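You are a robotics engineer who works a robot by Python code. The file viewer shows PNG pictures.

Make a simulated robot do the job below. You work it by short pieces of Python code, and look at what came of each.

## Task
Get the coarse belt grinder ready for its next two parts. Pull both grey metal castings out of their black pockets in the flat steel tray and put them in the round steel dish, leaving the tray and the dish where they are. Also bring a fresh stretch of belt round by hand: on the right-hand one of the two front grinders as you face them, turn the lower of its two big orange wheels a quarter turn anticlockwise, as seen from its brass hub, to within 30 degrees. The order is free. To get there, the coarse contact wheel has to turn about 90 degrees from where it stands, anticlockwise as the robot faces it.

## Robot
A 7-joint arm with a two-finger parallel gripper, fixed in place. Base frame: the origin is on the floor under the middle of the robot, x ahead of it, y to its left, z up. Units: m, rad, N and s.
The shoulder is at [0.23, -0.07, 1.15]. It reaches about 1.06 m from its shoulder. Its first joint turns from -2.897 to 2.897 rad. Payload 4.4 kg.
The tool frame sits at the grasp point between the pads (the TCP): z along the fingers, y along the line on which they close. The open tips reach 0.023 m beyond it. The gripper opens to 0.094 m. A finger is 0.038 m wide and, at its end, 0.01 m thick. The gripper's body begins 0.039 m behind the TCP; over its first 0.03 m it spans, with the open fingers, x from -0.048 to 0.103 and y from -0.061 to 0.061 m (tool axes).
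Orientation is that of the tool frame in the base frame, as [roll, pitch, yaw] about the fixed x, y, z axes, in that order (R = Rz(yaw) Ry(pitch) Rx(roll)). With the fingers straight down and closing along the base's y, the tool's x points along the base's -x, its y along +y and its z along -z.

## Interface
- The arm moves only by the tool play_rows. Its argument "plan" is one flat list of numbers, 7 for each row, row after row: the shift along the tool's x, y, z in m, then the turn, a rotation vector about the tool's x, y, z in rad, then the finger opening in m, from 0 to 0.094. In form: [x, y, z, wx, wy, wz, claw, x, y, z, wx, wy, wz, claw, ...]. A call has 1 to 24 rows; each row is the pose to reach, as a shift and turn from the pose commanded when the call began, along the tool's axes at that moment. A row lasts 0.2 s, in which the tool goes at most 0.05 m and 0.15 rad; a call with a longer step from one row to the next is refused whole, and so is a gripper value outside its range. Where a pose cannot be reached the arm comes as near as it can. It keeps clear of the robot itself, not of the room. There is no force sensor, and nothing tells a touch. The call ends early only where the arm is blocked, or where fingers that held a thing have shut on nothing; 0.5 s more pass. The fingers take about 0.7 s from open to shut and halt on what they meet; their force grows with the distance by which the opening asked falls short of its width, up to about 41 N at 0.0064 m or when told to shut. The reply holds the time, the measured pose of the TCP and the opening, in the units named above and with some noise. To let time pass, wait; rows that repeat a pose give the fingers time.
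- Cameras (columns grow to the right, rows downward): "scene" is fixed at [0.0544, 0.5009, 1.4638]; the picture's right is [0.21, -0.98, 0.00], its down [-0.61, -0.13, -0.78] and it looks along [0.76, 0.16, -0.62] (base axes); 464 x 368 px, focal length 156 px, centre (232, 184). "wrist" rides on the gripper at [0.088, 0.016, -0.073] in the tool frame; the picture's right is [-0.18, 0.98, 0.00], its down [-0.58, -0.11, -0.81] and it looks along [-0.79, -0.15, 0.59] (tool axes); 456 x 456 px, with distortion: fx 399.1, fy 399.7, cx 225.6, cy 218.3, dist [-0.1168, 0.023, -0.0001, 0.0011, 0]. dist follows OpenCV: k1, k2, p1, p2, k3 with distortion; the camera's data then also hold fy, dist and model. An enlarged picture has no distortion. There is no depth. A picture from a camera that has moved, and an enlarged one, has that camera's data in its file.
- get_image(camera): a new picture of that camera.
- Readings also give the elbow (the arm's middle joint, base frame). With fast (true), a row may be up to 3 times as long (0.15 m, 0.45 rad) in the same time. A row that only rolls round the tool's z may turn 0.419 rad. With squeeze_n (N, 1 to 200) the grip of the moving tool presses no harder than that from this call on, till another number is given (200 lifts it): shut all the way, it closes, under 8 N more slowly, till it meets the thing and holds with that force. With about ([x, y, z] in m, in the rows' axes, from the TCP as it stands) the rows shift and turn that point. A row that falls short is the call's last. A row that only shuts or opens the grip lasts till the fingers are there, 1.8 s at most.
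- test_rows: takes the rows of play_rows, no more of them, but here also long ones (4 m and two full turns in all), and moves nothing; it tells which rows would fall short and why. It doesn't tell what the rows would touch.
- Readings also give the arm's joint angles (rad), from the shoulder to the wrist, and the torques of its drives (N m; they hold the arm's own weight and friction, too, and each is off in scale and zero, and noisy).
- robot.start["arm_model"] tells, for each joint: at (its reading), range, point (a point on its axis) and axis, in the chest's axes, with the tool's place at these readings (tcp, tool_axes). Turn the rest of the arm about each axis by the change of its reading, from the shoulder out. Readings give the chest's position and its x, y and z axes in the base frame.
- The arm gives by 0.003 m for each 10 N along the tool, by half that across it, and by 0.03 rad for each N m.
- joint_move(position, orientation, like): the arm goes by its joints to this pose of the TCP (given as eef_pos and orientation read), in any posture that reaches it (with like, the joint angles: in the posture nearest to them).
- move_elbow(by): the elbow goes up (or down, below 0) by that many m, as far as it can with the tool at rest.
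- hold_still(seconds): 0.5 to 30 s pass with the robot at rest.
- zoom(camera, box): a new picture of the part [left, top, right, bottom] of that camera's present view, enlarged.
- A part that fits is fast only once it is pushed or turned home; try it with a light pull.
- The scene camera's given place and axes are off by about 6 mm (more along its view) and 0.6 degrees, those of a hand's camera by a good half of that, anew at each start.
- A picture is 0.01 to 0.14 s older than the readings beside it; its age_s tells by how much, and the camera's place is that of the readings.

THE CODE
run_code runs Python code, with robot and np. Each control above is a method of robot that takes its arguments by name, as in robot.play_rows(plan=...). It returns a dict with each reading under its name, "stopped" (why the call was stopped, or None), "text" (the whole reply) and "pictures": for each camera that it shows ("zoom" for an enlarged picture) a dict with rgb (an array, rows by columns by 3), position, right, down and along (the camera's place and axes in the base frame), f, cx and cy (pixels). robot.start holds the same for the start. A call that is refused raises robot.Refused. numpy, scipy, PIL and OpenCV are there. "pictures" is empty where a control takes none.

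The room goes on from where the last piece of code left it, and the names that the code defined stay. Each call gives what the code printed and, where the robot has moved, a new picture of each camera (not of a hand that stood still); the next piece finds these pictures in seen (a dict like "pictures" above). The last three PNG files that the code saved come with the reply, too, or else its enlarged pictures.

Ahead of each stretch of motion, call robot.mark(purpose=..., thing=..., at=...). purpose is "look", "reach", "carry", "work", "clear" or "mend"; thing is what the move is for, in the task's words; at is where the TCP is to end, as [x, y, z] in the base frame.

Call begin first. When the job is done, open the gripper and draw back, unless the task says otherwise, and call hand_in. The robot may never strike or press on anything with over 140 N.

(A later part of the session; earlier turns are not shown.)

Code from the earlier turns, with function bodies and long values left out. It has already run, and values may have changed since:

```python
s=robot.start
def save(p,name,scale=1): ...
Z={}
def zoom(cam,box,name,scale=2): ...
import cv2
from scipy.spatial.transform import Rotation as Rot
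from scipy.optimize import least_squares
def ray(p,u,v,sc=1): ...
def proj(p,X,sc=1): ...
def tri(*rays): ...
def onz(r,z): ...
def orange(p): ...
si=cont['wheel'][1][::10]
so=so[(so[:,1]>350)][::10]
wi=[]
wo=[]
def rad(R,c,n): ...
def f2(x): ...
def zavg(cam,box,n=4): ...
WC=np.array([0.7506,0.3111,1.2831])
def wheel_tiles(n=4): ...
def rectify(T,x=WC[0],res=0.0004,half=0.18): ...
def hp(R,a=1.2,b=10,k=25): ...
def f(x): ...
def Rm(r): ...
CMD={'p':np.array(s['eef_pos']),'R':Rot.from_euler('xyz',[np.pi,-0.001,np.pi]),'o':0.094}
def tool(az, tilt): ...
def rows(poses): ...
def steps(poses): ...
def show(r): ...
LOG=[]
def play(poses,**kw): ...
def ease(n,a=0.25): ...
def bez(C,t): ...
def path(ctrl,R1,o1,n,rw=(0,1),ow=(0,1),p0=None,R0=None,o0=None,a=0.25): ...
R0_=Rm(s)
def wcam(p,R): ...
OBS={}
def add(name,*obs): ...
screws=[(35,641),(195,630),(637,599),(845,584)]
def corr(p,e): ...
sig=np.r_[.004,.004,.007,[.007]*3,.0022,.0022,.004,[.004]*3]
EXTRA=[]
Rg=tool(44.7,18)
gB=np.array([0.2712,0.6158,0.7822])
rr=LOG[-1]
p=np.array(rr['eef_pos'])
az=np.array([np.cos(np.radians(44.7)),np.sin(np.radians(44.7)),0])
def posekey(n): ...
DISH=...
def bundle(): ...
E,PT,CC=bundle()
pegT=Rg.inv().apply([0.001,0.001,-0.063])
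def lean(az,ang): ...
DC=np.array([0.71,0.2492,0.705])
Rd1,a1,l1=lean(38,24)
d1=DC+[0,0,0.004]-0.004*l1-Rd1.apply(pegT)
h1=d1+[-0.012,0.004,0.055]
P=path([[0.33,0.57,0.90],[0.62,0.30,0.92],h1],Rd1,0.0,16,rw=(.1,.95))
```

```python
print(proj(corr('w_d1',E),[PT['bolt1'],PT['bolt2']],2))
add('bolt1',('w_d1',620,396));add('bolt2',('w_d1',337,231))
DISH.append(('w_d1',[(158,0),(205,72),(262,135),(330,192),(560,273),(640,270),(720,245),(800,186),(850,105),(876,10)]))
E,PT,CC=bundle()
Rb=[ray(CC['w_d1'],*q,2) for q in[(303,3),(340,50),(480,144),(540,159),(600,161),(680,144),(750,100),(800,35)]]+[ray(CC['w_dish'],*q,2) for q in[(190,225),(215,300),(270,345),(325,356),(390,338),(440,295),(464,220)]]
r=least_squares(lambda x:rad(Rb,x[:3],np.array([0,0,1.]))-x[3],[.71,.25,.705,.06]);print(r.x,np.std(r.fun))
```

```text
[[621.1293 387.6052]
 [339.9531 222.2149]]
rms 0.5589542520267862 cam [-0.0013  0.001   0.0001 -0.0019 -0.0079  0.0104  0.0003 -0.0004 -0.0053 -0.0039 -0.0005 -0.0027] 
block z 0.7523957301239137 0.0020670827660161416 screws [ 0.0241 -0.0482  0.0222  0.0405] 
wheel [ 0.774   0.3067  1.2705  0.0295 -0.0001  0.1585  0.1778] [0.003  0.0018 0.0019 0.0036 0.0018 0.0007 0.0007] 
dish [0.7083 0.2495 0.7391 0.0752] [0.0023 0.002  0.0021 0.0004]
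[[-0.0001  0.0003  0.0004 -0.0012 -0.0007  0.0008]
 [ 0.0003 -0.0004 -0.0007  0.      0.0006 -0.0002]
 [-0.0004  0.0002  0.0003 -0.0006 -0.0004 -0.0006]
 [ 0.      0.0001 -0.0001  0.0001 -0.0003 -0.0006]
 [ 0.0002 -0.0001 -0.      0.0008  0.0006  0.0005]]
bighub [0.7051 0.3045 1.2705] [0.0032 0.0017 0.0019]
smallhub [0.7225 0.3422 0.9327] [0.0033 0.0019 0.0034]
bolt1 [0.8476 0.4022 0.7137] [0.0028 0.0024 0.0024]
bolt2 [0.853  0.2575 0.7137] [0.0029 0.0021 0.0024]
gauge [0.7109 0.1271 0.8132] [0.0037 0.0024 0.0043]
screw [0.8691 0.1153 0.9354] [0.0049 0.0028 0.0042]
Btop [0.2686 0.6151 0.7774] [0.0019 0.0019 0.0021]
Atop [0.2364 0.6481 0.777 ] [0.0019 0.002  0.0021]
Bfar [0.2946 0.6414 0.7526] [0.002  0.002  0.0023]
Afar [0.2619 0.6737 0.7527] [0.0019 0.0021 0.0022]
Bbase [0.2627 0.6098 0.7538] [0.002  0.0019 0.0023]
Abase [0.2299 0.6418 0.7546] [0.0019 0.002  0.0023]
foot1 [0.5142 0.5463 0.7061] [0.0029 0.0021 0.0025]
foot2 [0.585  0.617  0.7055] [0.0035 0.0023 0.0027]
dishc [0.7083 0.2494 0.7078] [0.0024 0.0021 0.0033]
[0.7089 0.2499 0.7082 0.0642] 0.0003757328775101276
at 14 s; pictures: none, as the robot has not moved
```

```python
DC=np.array([0.7087,0.2497,0.708])
d1=DC+[0,0,0.001]-0.004*l1-Rd1.apply(pegT)
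robot.mark(purpose='carry',thing='first grey metal casting',at=d1.tolist())
P=path([d1],Rd1,0.0,5,a=0.45)+[(d1,Rd1,0.024),(d1,Rd1,0.04)]
r=play(P)
zoom('scene',[275,190,330,235],'s_d2')
```

```text
{'stopped': None, 'time_s': 16.4, 'eef_pos': [0.6946, 0.2648, 0.767], 'orientation': [-2.704, 0.283, -2.345], 'opening': 0.0396, 'joint angles': [-0.902, 1.101, -0.173, 1.946, -2.044, 0.335, 2.14], 'joint torques': [-0.02, -41.27, -4.31, -2.15, 0.01, 0.48, -0.02], 'elbow': [0.5044, 0.2668, 1.3255]}
err [ 0.0003 -0.0011  0.0004] [-0.0021  0.0024  0.002 ]
s_d2 (368, 464, 3) {'f': 1271.6, 'cx': -344.5, 'cy': -49.1}
at 16 s; pictures: scene, wrist, s_d2.png
```

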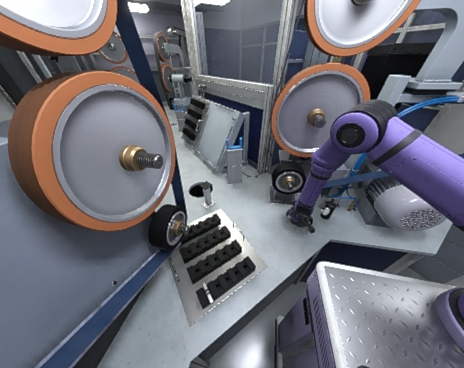

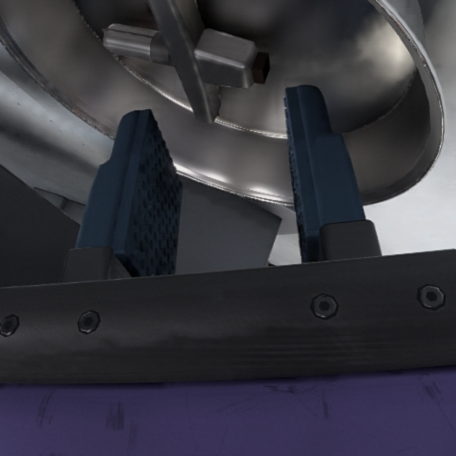

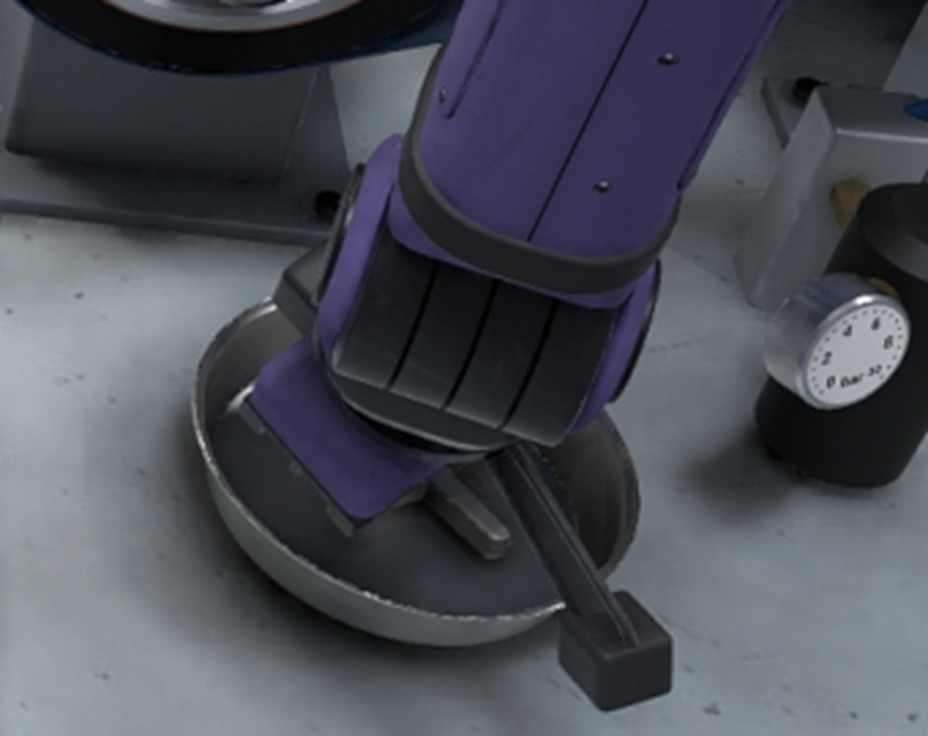

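```python
Z['w_in1']=seen['wrist']
for q in[(104,36),(266,68),(211,120),(185,55)]:
    X=onz(ray(corr('w_in1',E),*q),0.715);print(q,X,(X-DC)@a1,(X-DC)@l1)
gA=gB+[-0.0322,0.0328,0]
hA=gA+[-0.002,-0.003,0.04]
P=path([CMD['p']+[-0.03,0.01,0.15],hA+[0.03,-0.06,0.10],hA],Rg,0.034,19,rw=(.08,.85))
print(steps(P),[np.round(p[0],3).tolist() for p in P])
robot.mark(purpose='reach',thing='second grey metal casting',at=gA.tolist())
r=play(P)
zoom('wrist',[80,0,380,300],'w_a1')
zoom('scene',[275,190,330,235],'s_d3')
```

```text
(104, 36) [0.7452 0.2101 0.715 ] 0.004338891542127727 -0.05370505027526745
(266, 68) [0.7041 0.2654 0.715 ] 0.006035180743274071 0.015227796412492507
(211, 120) [0.7628 0.2698 0.715 ] 0.05500446974436103 -0.01745893929357195
(185, 55) [0.7255 0.2405 0.715 ] 0.00756125859950189 -0.017560947311504697
(np.float64(0.04205935731155608), 0.03630716280273943) [[0.693, 0.267, 0.773], [0.685, 0.271, 0.791], [0.669, 0.282, 0.815], [0.643, 0.3, 0.836], [0.612, 0.323, 0.854], [0.58, 0.347, 0.866], [0.548, 0.372, 0.876], [0.515, 0.397, 0.882], [0.483, 0.423, 0.887], [0.45, 0.45, 0.889], [0.417, 0.476, 0.889], [0.385, 0.503, 0.888], [0.353, 0.531, 0.884], [0.322, 0.558, 0.878], [0.292, 0.585, 0.869], [0.266, 0.611, 0.856], [0.248, 0.63, 0.841], [0.239, 0.642, 0.828], [0.237, 0.646, 0.822]]
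{'stopped': None, 'time_s': 20.5, 'eef_pos': [0.2354, 0.6446, 0.8222], 'orientation': [-3.138, 0.316, -2.36], 'opening': 0.0334, 'joint angles': [-1.461, 1.108, 0.241, 1.524, -1.035, 0.511, 1.686], 'joint torques': [-0.31, -46.71, 1.92, -6.22, -0.24, 0.06, -0.01], 'elbow': [0.2679, 0.3648, 1.3216]}
err [-0.0016 -0.001   0.    ] [-0.0011 -0.0037  0.0003]
w_a1 (456, 456, 3) {'f': 575.4, 'cx': 221.6, 'cy': 333.5}
s_d3 (368, 464, 3) {'f': 1271.6, 'cx': -344.5, 'cy': -49.1}
at 21 s; pictures: scene, wrist, w_a1.png, s_d3.png
```

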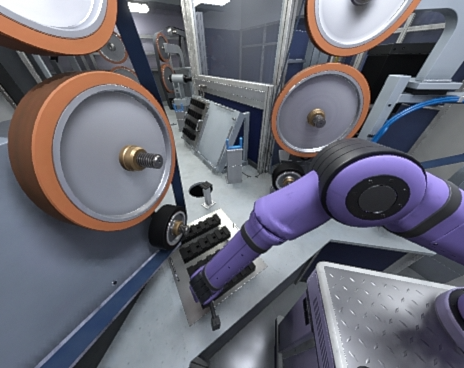

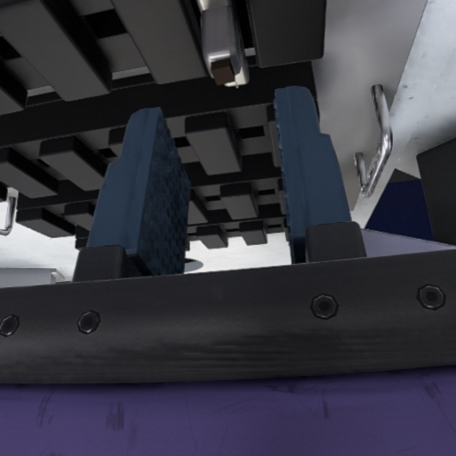

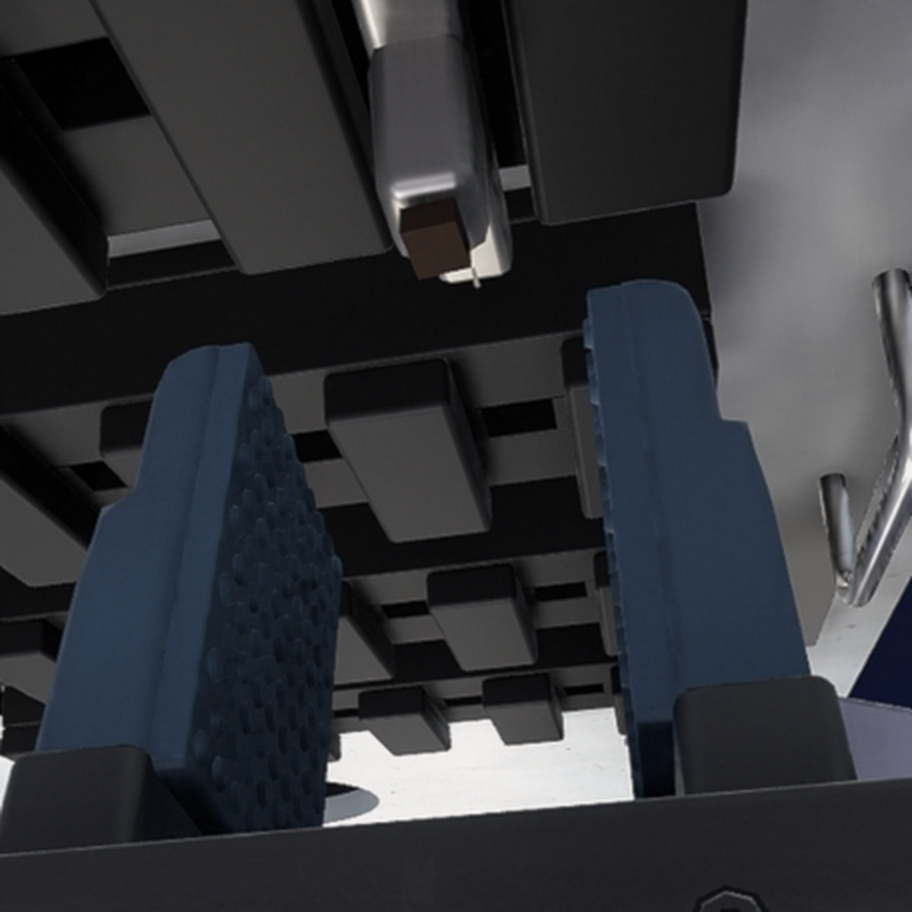

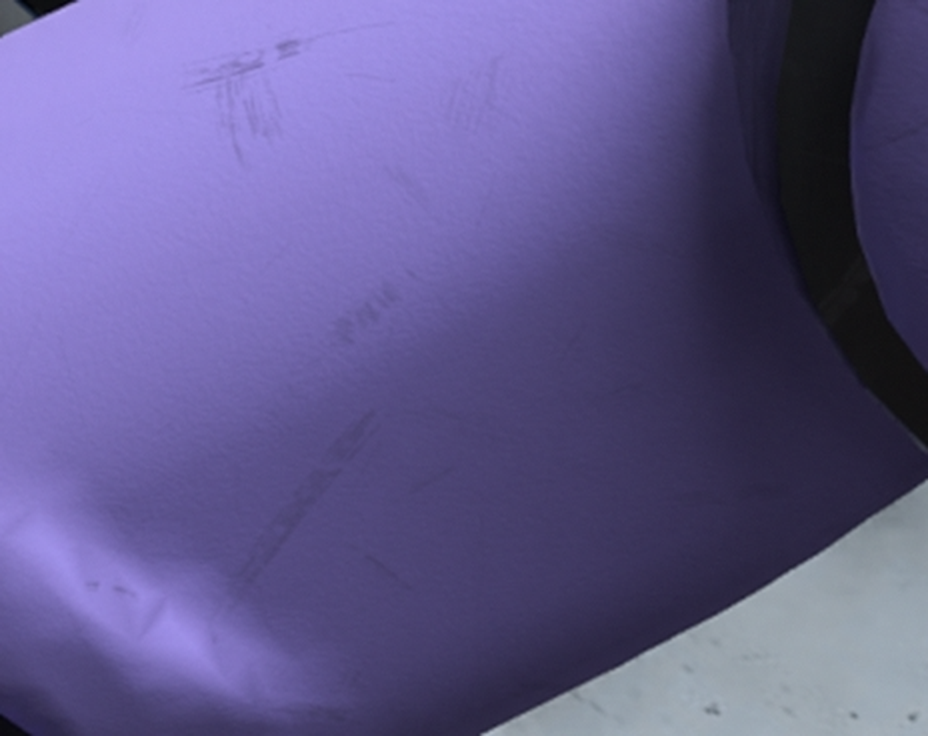

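```python
print(onz(ray(corr('w_a1',E),436,250,2),0.777))
gA=gA+[-0.0005,-0.0003,0.0003]
r=play(path([gA+[0,0,0.02],gA],Rg,0.03,4,a=0.4)+[(gA,Rg,0.0)])
if r['stopped'] is None and 0.009<r['opening']<0.014:
    up=gA+[-0.0005,-0.0005,0.06]
    robot.mark(purpose='work',thing='second grey metal casting',at=up.tolist())
    r=play([(gA+(up-gA)*u,Rg,0.0) for u in(0.06,0.18,0.36,0.6,0.84,1)])
zoom('scene',[155,195,285,325],'tray2')
```

```text
[0.2349 0.6458 0.777 ]
{'stopped': None, 'time_s': 22.2, 'eef_pos': [0.2381, 0.6477, 0.7825], 'orientation': [-3.139, 0.315, -2.361], 'opening': 0.011, 'joint angles': [-1.48, 1.178, 0.209, 1.478, -1.049, 0.478, 1.705], 'joint torques': [0.54, -47.12, 1.23, -5.76, -0.21, 0.13, 0.07], 'elbow': [0.2616, 0.3764, 1.2881]}
err [-0.0004 -0.0006  0.    ] [-0.0012 -0.0023 -0.0004]
{'stopped': None, 'time_s': 23.9, 'eef_pos': [0.2378, 0.6479, 0.8439], 'orientation': [-3.138, 0.313, -2.362], 'opening': 0.011, 'joint angles': [-1.442, 1.079, 0.267, 1.532, -1.019, 0.539, 1.658], 'joint torques': [-0.45, -46.38, 2.28, -6.81, -0.2, 0.03, 0.08], 'elbow': [0.2787, 0.3595, 1.3319]}
err [-0.0002  0.0001  0.0014] [-0.0032 -0.0016 -0.0017]
tray2 (368, 464, 3) {'f': 440.2, 'cx': 266.0, 'cy': -31.1}
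at 24 s; pictures: scene, wrist, tray2.png
```

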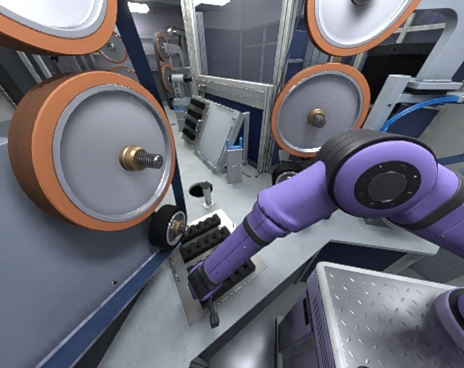

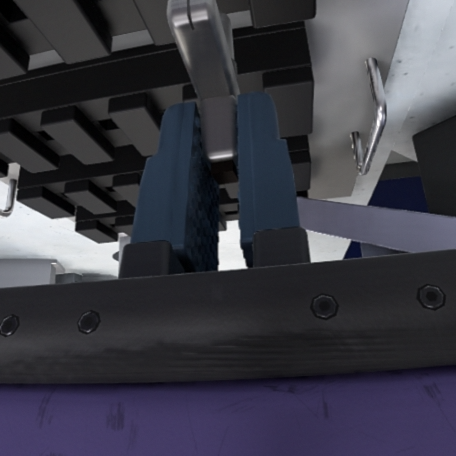

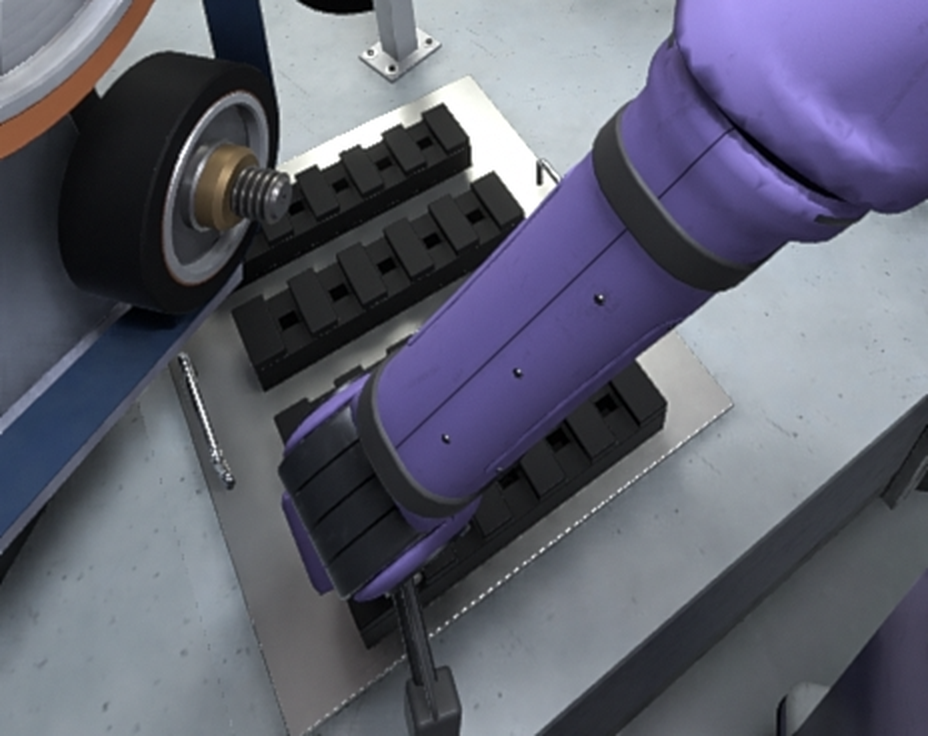

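```python
Rd2,a2,l2=lean(38,18)
d2=DC+[0,0,0.002]+0.018*l2-0.011*a2-Rd2.apply(pegT);print(d2)
P=path([[0.33,0.56,0.90],d2+[-0.03,0.02,0.16],d2+[0,0,0.10],d2],Rd2,0.0,20,rw=(.1,.85))
print(steps(P),[np.round(p[0],3).tolist() for p in P]);t=robot.test_rows(plan=rows(P))['text'];print(t)
if 'every row' in t:
    robot.mark(purpose='carry',thing='second grey metal casting',at=d2.tolist())
    r=play(P)
    if r['stopped'] is None:
        robot.mark(purpose='clear',thing='second grey metal casting',at=d2.tolist())
        r=play([(d2,Rd2,0.022),(d2,Rd2,0.034)])
zoom('scene',[275,190,330,235],'s_d4')
```

```text
[0.6759 0.2716 0.7699]
(np.float64(0.03979869015755012), 0.027296001969635098) [[0.242, 0.644, 0.845], [0.255, 0.632, 0.851], [0.274, 0.614, 0.859], [0.3, 0.591, 0.868], [0.329, 0.566, 0.875], [0.358, 0.54, 0.882], [0.388, 0.514, 0.887], [0.418, 0.488, 0.891], [0.448, 0.462, 0.893], [0.478, 0.436, 0.895], [0.509, 0.41, 0.895], [0.539, 0.385, 0.893], [0.569, 0.359, 0.889], [0.599, 0.334, 0.882], [0.628, 0.31, 0.87], [0.654, 0.289, 0.85], [0.67, 0.276, 0.821], [0.675, 0.272, 0.794], [0.676, 0.272, 0.776], [0.676, 0.272, 0.77]]
every row is in reach
{'stopped': None, 'time_s': 28.1, 'eef_pos': [0.6758, 0.271, 0.7806], 'orientation': [-2.797, 0.3, -2.372], 'opening': 0.011, 'joint angles': [-0.813, 1.047, -0.065, 1.995, -2.133, 0.349, 2.19], 'joint torques': [2.38, -24.35, -0.9, -0.24, -0.01, -0.95, 0.19], 'elbow': [0.5232, 0.2403, 1.3463]}
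err [-0.0001 -0.0006  0.0107] [-0.0094 -0.0114  0.0018]
{'stopped': None, 'time_s': 29.0, 'eef_pos': [0.6761, 0.2712, 0.7706], 'orientation': [-2.812, 0.296, -2.376], 'opening': 0.0341, 'joint angles': [-0.794, 1.066, -0.047, 1.983, -2.155, 0.349, 2.201], 'joint torques': [0.99, -41.06, -2.79, -2.37, -0.03, 0.52, 0.04], 'elbow': [0.5357, 0.2343, 1.3371]}
err [ 0.0002 -0.0004  0.0007] [-0.0019  0.0014  0.0022]
s_d4 (368, 464, 3) {'f': 1271.6, 'cx': -344.5, 'cy': -49.1}
at 29 s; pictures: scene, wrist, s_d4.png
```

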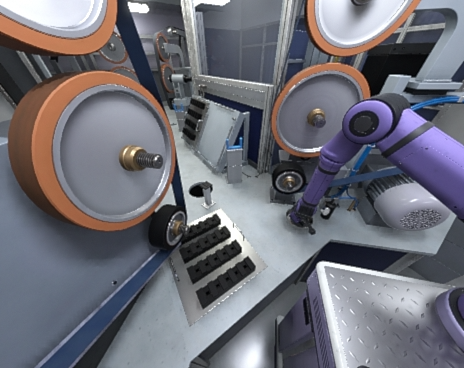

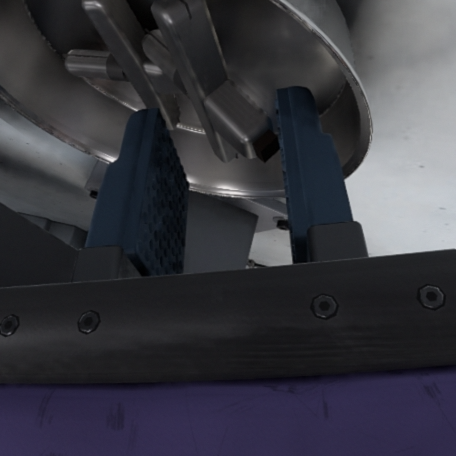

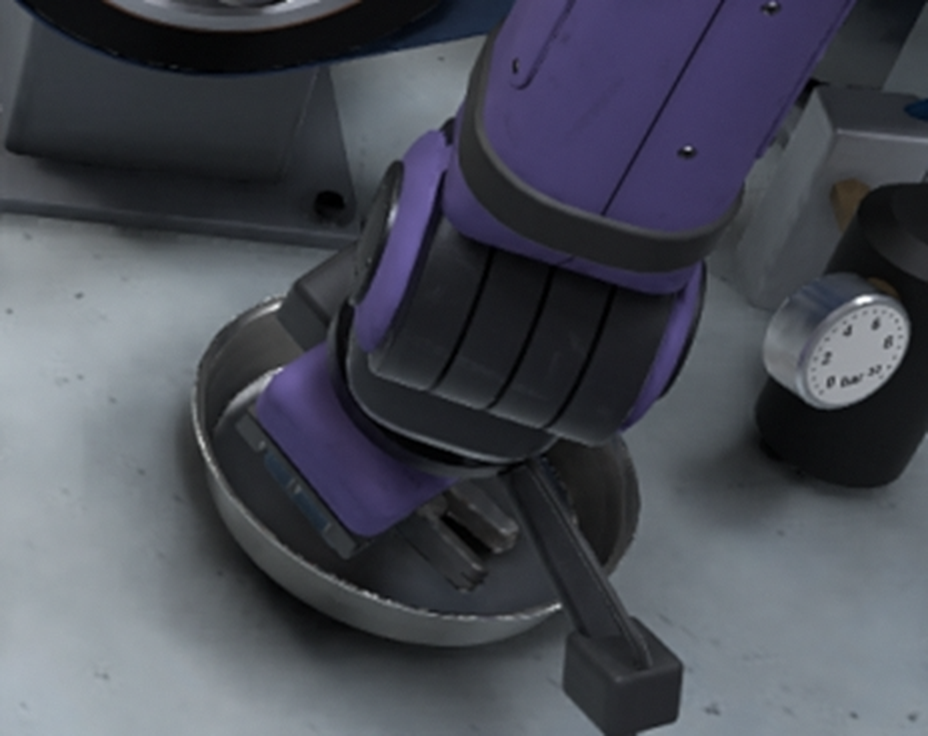

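```python
AM=s['arm_model'];CH=np.array(s['chest position']);CA=np.array(s['chest axes']).T
def fk(q):
    R=np.eye(3);t=np.zeros(3);pts=[];axs=[]
    for i in range(7):
        p=R@AM['point'][i]+t;a=R@AM['axis'][i];a=a/np.linalg.norm(a);pts.append(p);axs.append(a)
        Q=Rot.from_rotvec(a*(q[i]-AM['at'][i])).as_matrix();R=Q@R;t=Q@(t-p)+p
    return CH+CA@(R@AM['tcp']+t),Rot.from_matrix(CA@R@np.array(AM['tool_axes']).T),np.array(pts)@CA.T+CH,np.array(axs)@CA.T
def ik(q,p,R):
    q=np.array(q,float)
    for i in range(30):
        pp,RR,pts,axs=fk(q);e=np.r_[p-pp,(R*RR.inv()).as_rotvec()]
        J=np.r_[np.cross(axs,pp-pts).T,axs.T];q+=0.5*J.T@np.linalg.solve(J@J.T+1e-5*np.eye(6),e)
    return q
W={'c':E[17:20].copy(),'n':np.array([1,0.032,0])/np.hypot(1,0.032)}
def wpose(th,depth,r=0.1615):
    # th: degrees anticlockwise from the right-hand side; depth: finger tips past the wheel's face
    n=W['n'];rt=np.cross(n,[0,0,1]);rt/=np.linalg.norm(rt);upv=np.cross(rt,n)
    Q=Rot.from_rotvec(-n*np.radians(th))
    return W['c']+Q.apply(rt)*r+n*(depth-0.023),Q*Rot.from_matrix(np.c_[-upv,-rt,n])
for th0 in(-60,-45,-30):
    pw,Rw=wpose(th0,-0.07)
    P=path([CMD['p']+[-0.02,0.015,0.10],[0.57,0.24,0.92],pw+[-0.09,0.0,-0.04],pw],Rw,0.06,19,rw=(.12,.95),ow=(.1,.6))
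    A=[(*wpose(th0,0.01),0.06)]+[(*wpose(th0+t,0.01),0.06) for t in(22,45,68,90)]
    print(th0,steps(P),robot.test_rows(plan=rows(P+A))['text'])
    q=LOG[-1]['joint angles']
    for i,(p,R,o) in enumerate(P+A):
        q=ik(q,p,R)
        if i%3==0 or i>18: print('  ',np.round(p,3),q.round(2),fk(q)[2][3].round(2))
```

```text
-60 (np.float64(0.025994414093661045), 0.15645416981748198) would fall short: row 16, 17, 18, 19, 20 (row 16: joint 6, 7 at its end (1 is at the shoulder); short by 0.022 m and 0.157 rad; another posture of the arm reaches the last pose)
   [0.675 0.272 0.774] [-0.8   1.06 -0.05  1.98 -2.15  0.35  2.2 ] [0.53 0.24 1.34]
   [0.657 0.273 0.826] [-0.79  0.94 -0.01  2.09 -2.16  0.39  2.26] [0.51 0.22 1.39]
   [0.626 0.261 0.896] [-0.55  0.83  0.28  2.32 -2.49  0.82  2.81] [0.54 0.14 1.43]
   [0.609 0.245 0.97 ] [-0.47  0.75  0.41  2.48 -2.57  1.19  3.22] [0.53 0.1  1.46]
   [0.617 0.231 1.046] [-0.43  0.68  0.48  2.53 -2.51  1.47  3.55] [0.51 0.08 1.49]
   [0.655 0.224 1.111] [-0.38  0.63  0.53  2.46 -2.42  1.65  3.82] [0.51 0.06 1.51]
   [0.684 0.223 1.131] [-0.34  0.61  0.52  2.4  -2.42  1.62  3.84] [0.5  0.05 1.51]
   [0.764 0.226 1.131] [-0.28  0.65  0.47  2.24 -2.53  1.49  3.79] [0.52 0.04 1.5 ]
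   [0.765 0.179 1.171] [-0.27  0.51  0.37  2.31 -2.57  1.37  3.47] [0.48 0.02 1.54]
   [0.766 0.15  1.229] [-0.28  0.35  0.29  2.33 -2.58  1.21  3.07] [ 0.41 -0.    1.58]
   [0.766 0.146 1.293] [-0.32  0.21  0.23  2.3  -2.54  1.04  2.61] [ 0.36 -0.02  1.6 ]
   [0.766 0.166 1.351] [-0.38  0.13  0.21  2.21 -2.43  0.92  2.1 ] [ 0.32 -0.02  1.61]
-45 (np.float64(0.0279316908122129), 0.14115323866268845) would fall short: row 13, 14 (row 13: joint 4, 7 at its end (1 is at the shoulder); short by 0.028 m and 0.14 rad; another posture of the arm reaches the last pose)
   [0.675 0.272 0.774] [-0.8   1.06 -0.05  1.99 -2.15  0.35  2.2 ] [0.53 0.24 1.34]
   [0.655 0.273 0.83 ] [-0.8   0.93 -0.02  2.09 -2.15  0.38  2.25] [0.51 0.22 1.39]
   [0.624 0.255 0.906] [-0.6   0.8   0.23  2.34 -2.45  0.8   2.75] [0.52 0.14 1.45]
   [0.609 0.231 0.984] [-0.54  0.69  0.33  2.5  -2.53  1.14  3.12] [0.5  0.11 1.49]
   [0.618 0.208 1.064] [-0.49  0.58  0.37  2.57 -2.49  1.39  3.41] [0.48 0.08 1.52]
   [0.654 0.192 1.134] [-0.44  0.51  0.39  2.52 -2.43  1.54  3.63] [0.46 0.06 1.54]
   [0.685 0.19  1.156] [-0.41  0.49  0.38  2.46 -2.44  1.51  3.65] [0.46 0.04 1.54]
   [0.765 0.192 1.156] [-0.34  0.54  0.32  2.3  -2.55  1.39  3.61] [0.48 0.04 1.53]
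   [0.766 0.158 1.207] [-0.35  0.39  0.23  2.33 -2.58  1.25  3.25] [0.43 0.01 1.57]
   [0.766 0.145 1.27 ] [-0.38  0.25  0.17  2.32 -2.56  1.09  2.8 ] [ 0.37 -0.01  1.59]
   [0.766 0.158 1.334] [-0.43  0.15  0.13  2.24 -2.47  0.95  2.29] [ 0.33 -0.02  1.61]
   [0.765 0.192 1.385] [-0.5   0.11  0.13  2.14 -2.32  0.87  1.74] [ 0.31 -0.02  1.61]
-30 (np.float64(0.030313248289761258), 0.1268146760458905) would fall short: row 12, 13, 14, 15, 16 (row 12: joint 4 at its end (1 is at the shoulder); short by 0.031 m and 0.122 rad; another posture of the arm reaches the last pose)
   [0.675 0.272 0.775] [-0.8   1.06 -0.05  1.99 -2.15  0.35  2.2 ] [0.53 0.24 1.34]
   [0.653 0.272 0.835] [-0.81  0.92 -0.03  2.1  -2.14  0.38  2.24] [0.5  0.22 1.4 ]
   [0.622 0.249 0.917] [-0.66  0.77  0.18  2.35 -2.41  0.77  2.68] [0.5  0.15 1.46]
   [0.61  0.219 1.002] [-0.6   0.62  0.25  2.52 -2.48  1.07  3.  ] [0.47 0.11 1.51]
   [0.619 0.19  1.087] [-0.56  0.48  0.27  2.6  -2.47  1.29  3.23] [0.44 0.07 1.55]
   [0.654 0.168 1.164] [-0.51  0.39  0.25  2.56 -2.44  1.43  3.41] [0.41 0.04 1.57]
   [0.686 0.164 1.19 ] [-0.47  0.36  0.23  2.5  -2.47  1.39  3.42] [0.41 0.03 1.57]
   [0.766 0.166 1.19 ] [-0.41  0.44  0.19  2.33 -2.57  1.28  3.39] [0.44 0.03 1.56]
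   [0.766 0.146 1.248] [-0.43  0.29  0.11  2.33 -2.58  1.13  2.98] [0.39 0.01 1.59]
   [0.766 0.15  1.312] [-0.48  0.17  0.06  2.27 -2.52  0.98  2.49] [ 0.34 -0.01  1.6 ]
   [0.765 0.179 1.37 ] [-0.55  0.11  0.05  2.18 -2.37  0.88  1.92] [ 0.31 -0.02  1.61]
   [0.764 0.226 1.41 ] [-0.63  0.11  0.06  2.06 -2.21  0.86  1.37] [ 0.3  -0.01  1.61]
at 29 s; pictures: scene, wrist
```

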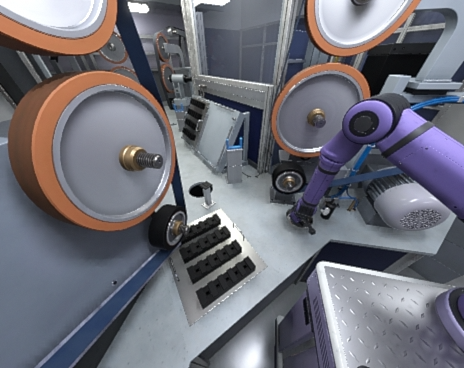

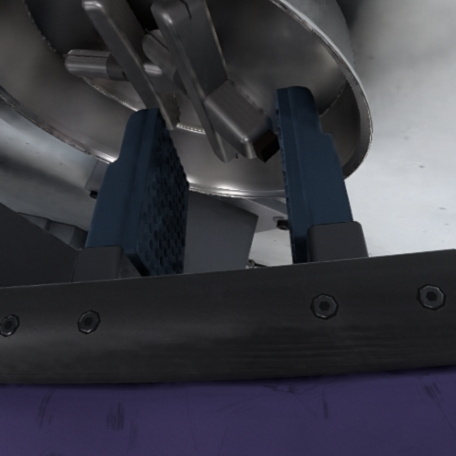

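```python
def wpose(th,depth,r=0.1615):
    n=W['n'];rt=np.cross(n,[0,0,1]);rt/=np.linalg.norm(rt);upv=np.cross(rt,n)
    Q=Rot.from_rotvec(-n*np.radians(th))
    return W['c']+Q.apply(rt)*r+n*(depth-0.023),Q*Rot.from_matrix(np.c_[upv,rt,n])
import itertools
def box(x,y,z,n=5): return np.array(list(itertools.product(np.linspace(*x,n),np.linspace(*y,n),np.linspace(*z,n))))
HP=np.r_[box((-.048,.048),(-.065,.065),(-.2,-.039)),box((-.019,.019),(-.05,.05),(-.039,.023)),box((.06,.125),(-.01,.045),(-.12,-.05))]
def cyl(P,x0,x1,y,z,r):
    dx=np.maximum(np.maximum(x0-P[:,0],P[:,0]-x1),0);dr=np.maximum(np.hypot(P[:,1]-y,P[:,2]-z)-r,0);return np.hypot(dx,dr).min()
OB={'sshaft':(.72,.8,.342,.933,.03),'swheel':(.775,.86,.343,.933,.09),'bshaft':(.703,.8,.305,1.27,.03),'bwheel':(.772,.84,.306,1.27,.18),'gauge':(.68,.8,.127,.813,.04),'ushaft':(.70,.8,.3,1.66,.04)}
def clear(P):
    return {k:round(float(min(cyl(p+R.apply(HP),*v) for p,R,o in P)),3) for k,v in OB.items()}
th0=-45
pw,Rw=wpose(th0,-0.075)
print(np.degrees((CMD['R'].inv()*Rw).magnitude()))
P=path([CMD['p']+[-0.02,0.025,0.10],[0.62,0.24,0.95],pw+[-0.05,0.02,-0.05],pw],Rw,0.06,24,rw=(.06,1),ow=(.03,.4),a=0.15)
print(steps(P),robot.test_rows(plan=rows(P))['text'],clear(P))
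A=[(*wpose(th0,0.01),0.06)]+[(*wpose(th0+t,0.01),0.06) for t in(15,30,45,60,75,90)]+[(*wpose(45,-0.1),0.06)]
print(robot.test_rows(plan=rows(P[1::2]+A))['text'],clear(A))
q=LOG[-1]['joint angles']
for i,(p,R,o) in enumerate(P+A):
    q=ik(q,p,R)
    if i%2==0 or i>22: print('  ',np.round(p,3),round(o,3),q.round(2),fk(q)[2][3].round(2))
```

```text
109.2057734662559
(np.float64(0.019222741014929507), 0.09482290087281811) every row is in reach {'sshaft': 0.034, 'swheel': 0.053, 'bshaft': 0.082, 'bwheel': 0.069, 'gauge': 0.031, 'ushaft': 0.4}
would fall short: row 19, 20 (row 19: the arm would meet the robot's body; short by 0.004 m and 0.524 rad; another posture of the arm reaches the last pose) {'sshaft': 0.187, 'swheel': 0.137, 'bshaft': 0.066, 'bwheel': 0.0, 'gauge': 0.228, 'ushaft': 0.124}
   [0.675 0.273 0.774] 0.034 [-0.8   1.06 -0.05  1.98 -2.15  0.35  2.2 ] [0.53 0.24 1.34]
   [0.669 0.277 0.801] 0.037 [-0.87  1.01 -0.11  2.02 -2.07  0.32  2.14] [0.5  0.25 1.36]
   [0.66  0.276 0.839] 0.044 [-1.07  0.97 -0.28  2.06 -1.89  0.31  1.93] [0.44 0.28 1.38]
   [0.652 0.271 0.876] 0.051 [-1.19  0.93 -0.38  2.11 -1.76  0.37  1.73] [0.39 0.29 1.4 ]
   [0.645 0.262 0.913] 0.057 [-1.28  0.89 -0.44  2.17 -1.72  0.46  1.57] [0.36 0.3  1.42]
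   [0.64  0.252 0.949] 0.06 [-1.35  0.85 -0.5   2.22 -1.73  0.55  1.46] [0.33 0.29 1.43]
   [0.638 0.241 0.986] 0.06 [-1.42  0.81 -0.56  2.28 -1.79  0.65  1.37] [0.31 0.29 1.45]
   [0.638 0.23  1.023] 0.06 [-1.47  0.78 -0.62  2.33 -1.87  0.74  1.29] [0.29 0.28 1.46]
   [0.642 0.219 1.06 ] 0.06 [-1.52  0.75 -0.69  2.38 -1.98  0.83  1.22] [0.27 0.27 1.47]
   [0.649 0.208 1.096] 0.06 [-1.54  0.71 -0.77  2.43 -2.11  0.92  1.15] [0.27 0.26 1.48]
   [0.662 0.198 1.131] 0.06 [-1.55  0.68 -0.84  2.46 -2.28  1.    1.09] [0.27 0.25 1.49]
   [0.677 0.191 1.153] 0.06 [-1.53  0.67 -0.9   2.47 -2.42  1.07  1.05] [0.27 0.24 1.5 ]
   [0.68  0.189 1.156] 0.06 [-1.53  0.67 -0.91  2.47 -2.44  1.07  1.04] [0.28 0.24 1.5 ]
   [0.765 0.192 1.156] 0.06 [-1.36  0.74 -0.9   2.3  -2.55  0.99  1.08] [0.33 0.25 1.48]
   [0.766 0.166 1.19 ] 0.06 [-1.42  0.71 -1.03  2.33 -2.65  0.95  0.87] [0.31 0.24 1.49]
   [0.766 0.15  1.229] 0.06 [-1.5   0.67 -1.19  2.33 -2.74  0.87  0.65] [0.29 0.23 1.51]
   [0.766 0.145 1.27 ] 0.06 [-1.6   0.67 -1.35  2.32 -2.83  0.77  0.44] [0.26 0.23 1.51]
   [0.766 0.15  1.312] 0.06 [-1.7   0.69 -1.5   2.27 -2.91  0.66  0.25] [0.23 0.23 1.51]
   [0.766 0.166 1.351] 0.06 [-1.77  0.74 -1.63  2.21 -3.01  0.53  0.11] [0.21 0.25 1.5 ]
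   [0.765 0.192 1.385] 0.06 [-1.81  0.8  -1.71  2.14 -3.11  0.42 -0.02] [0.19 0.26 1.48]
   [0.655 0.189 1.385] 0.06 [-2.15  0.87 -1.93  2.34 -3.1   0.36 -0.03] [0.07 0.24 1.46]
at 29 s; pictures: scene, wrist
```

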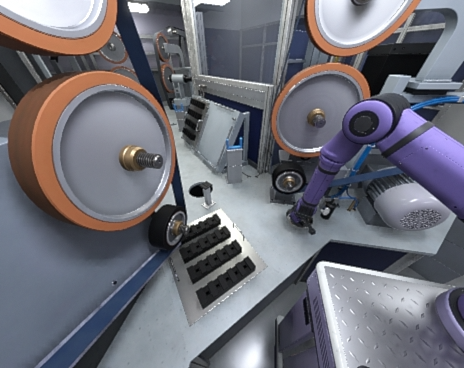

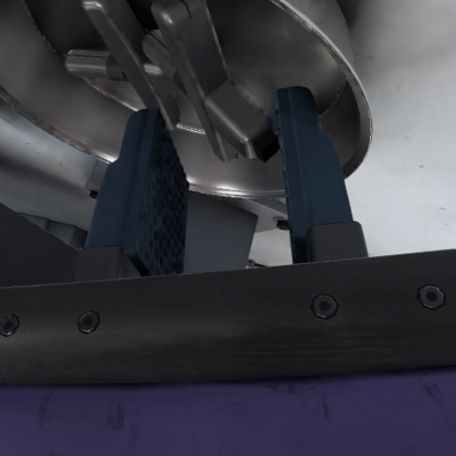

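```python
for th0 in(-90,-80,-70,-60,-52):
    pw,Rw=wpose(th0,-0.075)
    P=path([CMD['p']+[-0.02,0.025,0.10],[0.61,0.24,0.95],pw+[-0.05,0.0,-0.05],pw],Rw,0.06,12,rw=(.06,1),ow=(.03,.4),a=0.15)
    A=[(*wpose(th0,0.01),0.06)]+[(*wpose(th0+t,0.01),0.06) for t in range(10,100,10)]+[(*wpose(th0+90,-0.04),0.06),(*wpose(th0+90,-0.12),0.06)]
    print(th0,np.degrees((CMD['R'].inv()*Rw).magnitude()),robot.test_rows(plan=rows(P+A))['text'],clear(P),clear(A))
    q=LOG[-1]['joint angles']
    for i,(p,R,o) in enumerate(P+A):
        q=ik(q,p,R)
        if i in(11,12,21): print('  ',np.round(p,3),round(o,3),q.round(2),fk(q)[2][3].round(2))
```

```text
-90 79.33087238515098 would fall short: row 24 (row 24: joint 4 at its end (1 is at the shoulder); short by 0.008 m and 0.0 rad; no clear posture reaches the last pose from here; it does with the tool turned by [0.0, -0.192, -0.192] rad about the base axes) {'sshaft': 0.042, 'swheel': 0.054, 'bshaft': 0.081, 'bwheel': 0.072, 'gauge': 0.035, 'ushaft': 0.45} {'sshaft': 0.08, 'swheel': 0.037, 'bshaft': 0.066, 'bwheel': 0.0, 'gauge': 0.216, 'ushaft': 0.262}
   [0.676 0.304 1.109] 0.06 [-1.41  0.73 -0.56  2.25 -2.16  1.14  1.58] [0.31 0.26 1.48]
   [0.761 0.306 1.109] 0.06 [-1.28  0.79 -0.59  2.1  -2.26  1.04  1.58] [0.35 0.27 1.45]
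   [0.766 0.145 1.27 ] 0.06 [-1.59  0.65 -1.33  2.32 -2.81  0.78  0.41] [0.26 0.22 1.52]
-80 85.08018560031964 every row is in reach {'sshaft': 0.04, 'swheel': 0.054, 'bshaft': 0.081, 'bwheel': 0.071, 'gauge': 0.035, 'ushaft': 0.444} {'sshaft': 0.08, 'swheel': 0.047, 'bshaft': 0.066, 'bwheel': 0.0, 'gauge': 0.219, 'ushaft': 0.23}
   [0.677 0.276 1.111] 0.06 [-1.44  0.73 -0.64  2.31 -2.21  1.12  1.48] [0.3  0.26 1.47]
   [0.762 0.278 1.111] 0.06 [-1.3   0.8  -0.66  2.15 -2.32  1.03  1.49] [0.35 0.27 1.45]
   [0.766 0.147 1.299] 0.06 [-1.67  0.69 -1.46  2.29 -2.89  0.69  0.32] [0.24 0.23 1.51]
-70 91.43181693714888 every row is in reach {'sshaft': 0.039, 'swheel': 0.054, 'bshaft': 0.081, 'bwheel': 0.071, 'gauge': 0.035, 'ushaft': 0.434} {'sshaft': 0.099, 'swheel': 0.065, 'bshaft': 0.066, 'bwheel': 0.0, 'gauge': 0.22, 'ushaft': 0.2}
   [0.678 0.248 1.119] 0.06 [-1.47  0.73 -0.72  2.36 -2.28  1.11  1.38] [0.29 0.26 1.48]
   [0.763 0.251 1.119] 0.06 [-1.33  0.8  -0.74  2.2  -2.39  1.02  1.4 ] [0.34 0.27 1.46]
   [0.766 0.155 1.326] 0.06 [-1.73  0.73 -1.56  2.26 -2.97  0.61  0.25] [0.22 0.25 1.5 ]
-60 98.2645665164493 every row is in reach {'sshaft': 0.037, 'swheel': 0.054, 'bshaft': 0.081, 'bwheel': 0.07, 'gauge': 0.035, 'ushaft': 0.422} {'sshaft': 0.13, 'swheel': 0.087, 'bshaft': 0.066, 'bwheel': 0.0, 'gauge': 0.22, 'ushaft': 0.17}
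   [0.679 0.223 1.131] 0.06 [-1.5   0.72 -0.8   2.41 -2.34  1.09  1.27] [0.28 0.26 1.48]
   [0.764 0.226 1.131] 0.06 [-1.35  0.79 -0.81  2.24 -2.45  1.01  1.29] [0.34 0.27 1.46]
   [0.766 0.166 1.351] 0.06 [-1.77  0.77 -1.64  2.21 -3.05  0.53  0.17] [0.21 0.26 1.49]
-52 104.01029008252037 every row is in reach {'sshaft': 0.036, 'swheel': 0.054, 'bshaft': 0.082, 'bwheel': 0.069, 'gauge': 0.035, 'ushaft': 0.411} {'sshaft': 0.16, 'swheel': 0.112, 'bshaft': 0.066, 'bwheel': 0.0, 'gauge': 0.221, 'ushaft': 0.143}
   [0.679 0.204 1.143] 0.06 [-1.52  0.7  -0.87  2.44 -2.4   1.08  1.16] [0.28 0.25 1.49]
   [0.764 0.207 1.143] 0.06 [-1.36  0.77 -0.87  2.27 -2.51  1.    1.19] [0.33 0.26 1.47]
   [0.765 0.179 1.37 ] 0.06 [-1.79  0.8  -1.69  2.18 -3.11  0.47  0.1 ] [0.2  0.26 1.48]
at 29 s; pictures: scene, wrist
```

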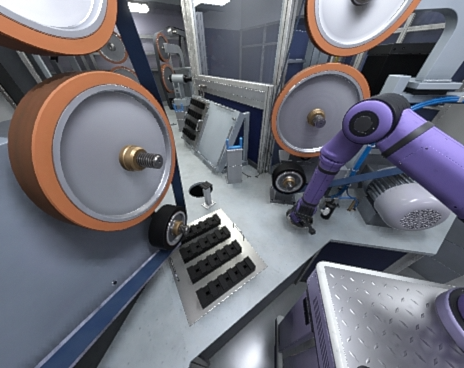

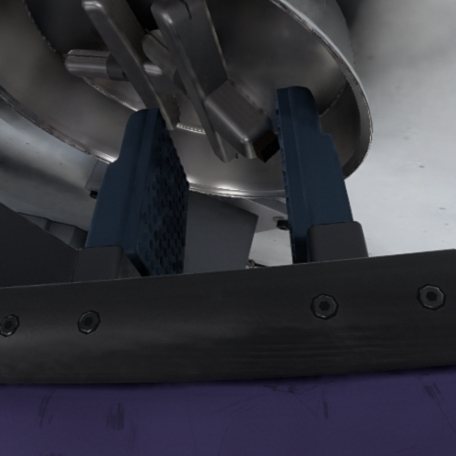

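```python
th0=-70
pw,Rw=wpose(th0,-0.06)
P=path([CMD['p']+[-0.02,0.025,0.10],[0.61,0.24,0.95],pw+[-0.06,0.0,-0.04],pw],Rw,0.06,17,rw=(.06,1),ow=(.05,.45),a=0.2)
t=robot.test_rows(plan=rows(P))['text'];print(steps(P),t,clear(P))
if 'every row' in t and steps(P)[1]<0.15:
    robot.mark(purpose='reach',thing='lower big orange wheel of the right-hand grinder',at=wpose(th0,0.01)[0].tolist())
    r=play(P)
    zoom('wrist',[0,0,456,300],'w_r1')
    zoom('scene',[275,190,330,235],'s_d5')
    zoom('scene',[262,55,402,195],'s_r1')
```

```text
(np.float64(0.025599442213907916), 0.1168451995737401) every row is in reach {'sshaft': 0.04, 'swheel': 0.053, 'bshaft': 0.081, 'bwheel': 0.056, 'gauge': 0.032, 'ushaft': 0.432}
{'stopped': None, 'time_s': 33.4, 'eef_pos': [0.6928, 0.2484, 1.12], 'orientation': [-1.567, -0.351, -1.54], 'opening': 0.0602, 'joint angles': [-1.442, 0.731, -0.714, 2.34, -2.295, 1.103, 1.374], 'joint torques': [-0.25, -30.59, -8.96, -3.05, 0.18, 1.0, -0.1], 'elbow': [0.3002, 0.2596, 1.4783]}
err [-0.     -0.0004  0.0013] [-0.0018 -0.0036  0.0001]
w_r1 (456, 456, 3) {'f': 370.2, 'cx': 226.1, 'cy': 241.0}
s_d5 (368, 464, 3) {'f': 1271.6, 'cx': -344.5, 'cy': -49.1}
s_r1 (368, 464, 3) {'f': 408.7, 'cx': -30.9, 'cy': 339.1}
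at 33 s; pictures: scene, wrist, w_r1.png, s_d5.png, s_r1.png
```

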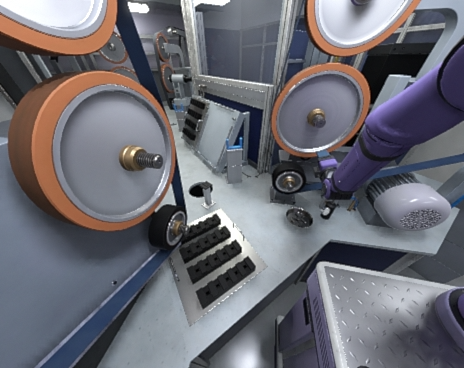

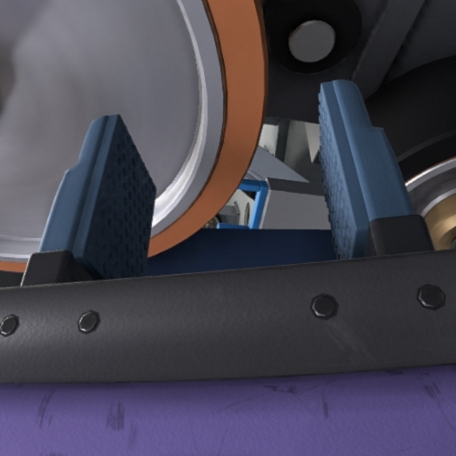

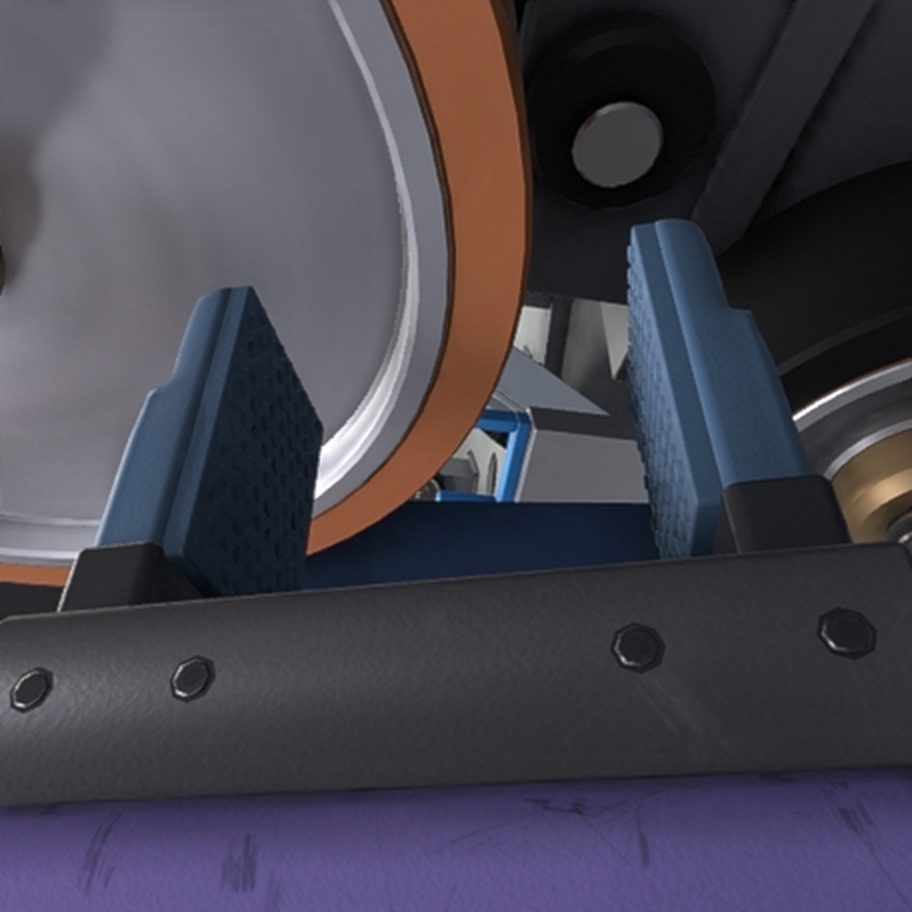

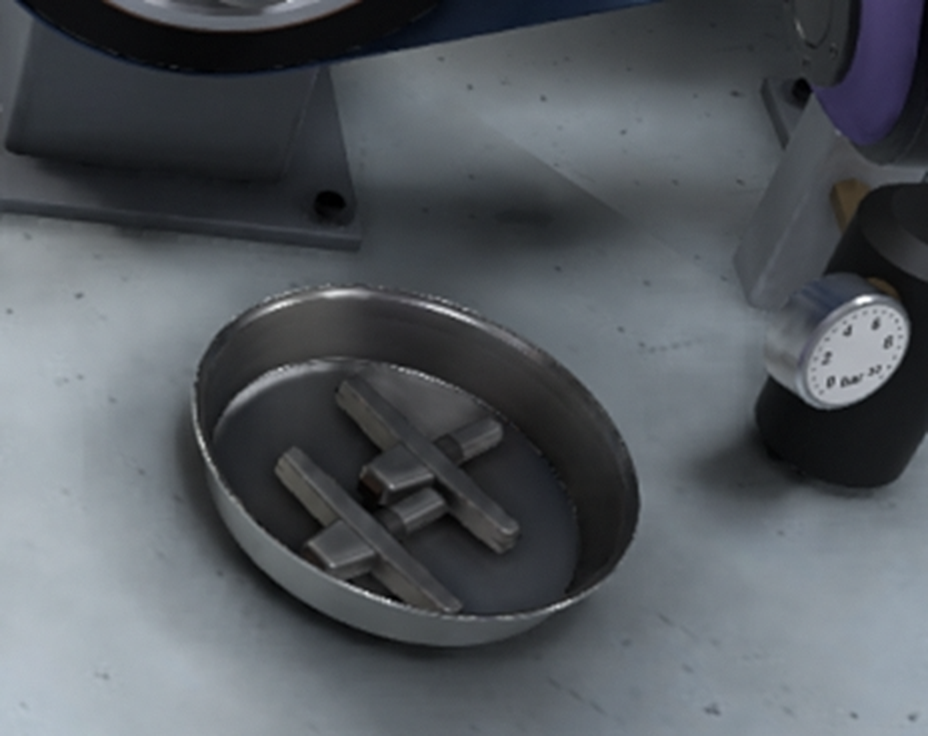

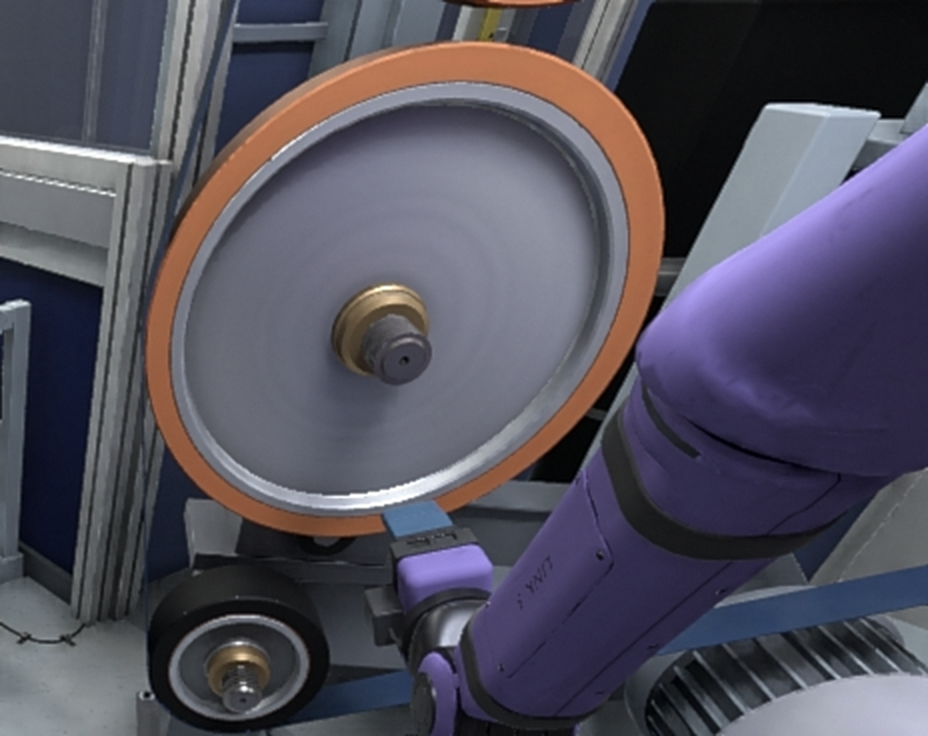

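```python
o=cv2.resize(orange(Z['w_r1']),None,fx=2,fy=2,interpolation=cv2.INTER_CUBIC)>0.13
ri=[];ro=[]
for y in range(10,500,40):
    xs=np.where(o[y,320:560])[0]+320;ri.append((int(xs.min()),y))
    if y>280: ro.append((int(xs.max()),y))
for x in(10,50):
    ys=np.where(o[540:600,x])[0]+540;ri.append((x,int(ys.min())))
print(ri,ro)
EXTRA+=[('w_r1',ri,22),('w_r1',ro,23)]
E,PT,CC=bundle()
n=np.array([1,E[20],E[21]]);n/=np.linalg.norm(n);c=E[17:20]
# foot of the lip on the web, and the lip's inner edge
foot=[ray(CC['w_r1'],*q,2) for q in[(398,320),(375,380),(325,450),(60,521),(10,516)]]+[ray(CC['w_wheel'],*q,2) for q in[(560,384),(400,405),(750,415),(200,560)]]+[ray(CC['wheel'],*q,2) for q in[(370,630),(500,600),(620,510),(697,350)]]
r=least_squares(lambda x:rad(foot,c+n*x[0],n)-x[1],[0.012,0.143]);print('web depth, radius',r.x,r.fun)
print('lip edge',rad([ray(CC['w_r1'],*q,2) for q in[(329,3),(370,95),(396,180)]]+[ray(CC['wheel'],*q,2) for q in[(176,440),(230,282),(400,150)]],c,n))
```

```text
[(388, 10), (403, 50), (419, 90), (431, 130), (439, 170), (447, 210), (451, 250), (450, 290), (446, 330), (436, 370), (420, 410), (394, 450), (355, 490), (10, 564), (50, 567)] [(525, 290), (514, 330), (501, 370), (482, 410), (456, 450), (421, 490)]
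rms 0.5496173638212223 cam [-0.0007  0.0002 -0.0002 -0.0018 -0.0089  0.0112  0.0003 -0.0003 -0.0047 -0.004   0.0001 -0.0024] 
block z 0.7521304234414545 0.0013672038726010214 screws [ 0.0237 -0.048   0.0221  0.0404] 
wheel [0.7734 0.3069 1.2712 0.0306 0.0003 0.1583 0.1775] [0.0017 0.0015 0.0013 0.0033 0.0018 0.0005 0.0005] 
dish [0.7089 0.25   0.739  0.0752] [0.0021 0.0017 0.0017 0.0004]
[[-0.0001  0.0003  0.0004 -0.0013 -0.0009  0.0007]
 [ 0.0003 -0.0004 -0.0006  0.0001  0.0005 -0.0001]
 [-0.0004  0.0002  0.0003 -0.0006 -0.0004 -0.0006]
 [-0.      0.     -0.0002  0.0001 -0.0002 -0.0007]
 [ 0.0001 -0.0001  0.      0.0006  0.0005  0.0005]
 [ 0.     -0.      0.      0.0002  0.0005  0.0005]]
bighub [0.7044 0.3047 1.2711] [0.002  0.0014 0.0013]
smallhub [0.7227 0.3426 0.9333] [0.003  0.0017 0.0032]
bolt1 [0.8483 0.4028 0.7137] [0.0025 0.0021 0.002 ]
bolt2 [0.8537 0.2581 0.7136] [0.0027 0.0018 0.002 ]
gauge [0.7114 0.1276 0.8134] [0.0034 0.0022 0.0041]
screw [0.8691 0.1159 0.9358] [0.0047 0.0025 0.004 ]
Btop [0.2692 0.6157 0.7772] [0.0016 0.0017 0.0014]
Atop [0.2369 0.6487 0.7768] [0.0015 0.0018 0.0014]
Bfar [0.2953 0.6421 0.7524] [0.0017 0.0018 0.0017]
Afar [0.2625 0.6744 0.7525] [0.0016 0.0019 0.0015]
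Bbase [0.2632 0.6104 0.7536] [0.0016 0.0017 0.0016]
Abase [0.2305 0.6425 0.7543] [0.0015 0.0018 0.0016]
foot1 [0.5151 0.5469 0.7058] [0.0026 0.0018 0.002 ]
foot2 [0.5861 0.6178 0.7051] [0.0031 0.002  0.0022]
dishc [0.709  0.2499 0.7075] [0.0021 0.0018 0.0029]
web depth, radius [0.0154 0.1452] [ 0.0004 -0.0003  0.0011  0.0002 -0.0009 -0.0006  0.0033  0.0004 -0.0014 -0.0011 -0.0003 -0.0001 -0.0007]
lip edge [0.1485 0.1482 0.1478 0.1457 0.1492 0.1482]
at 33 s; pictures: none, as the robot has not moved
```

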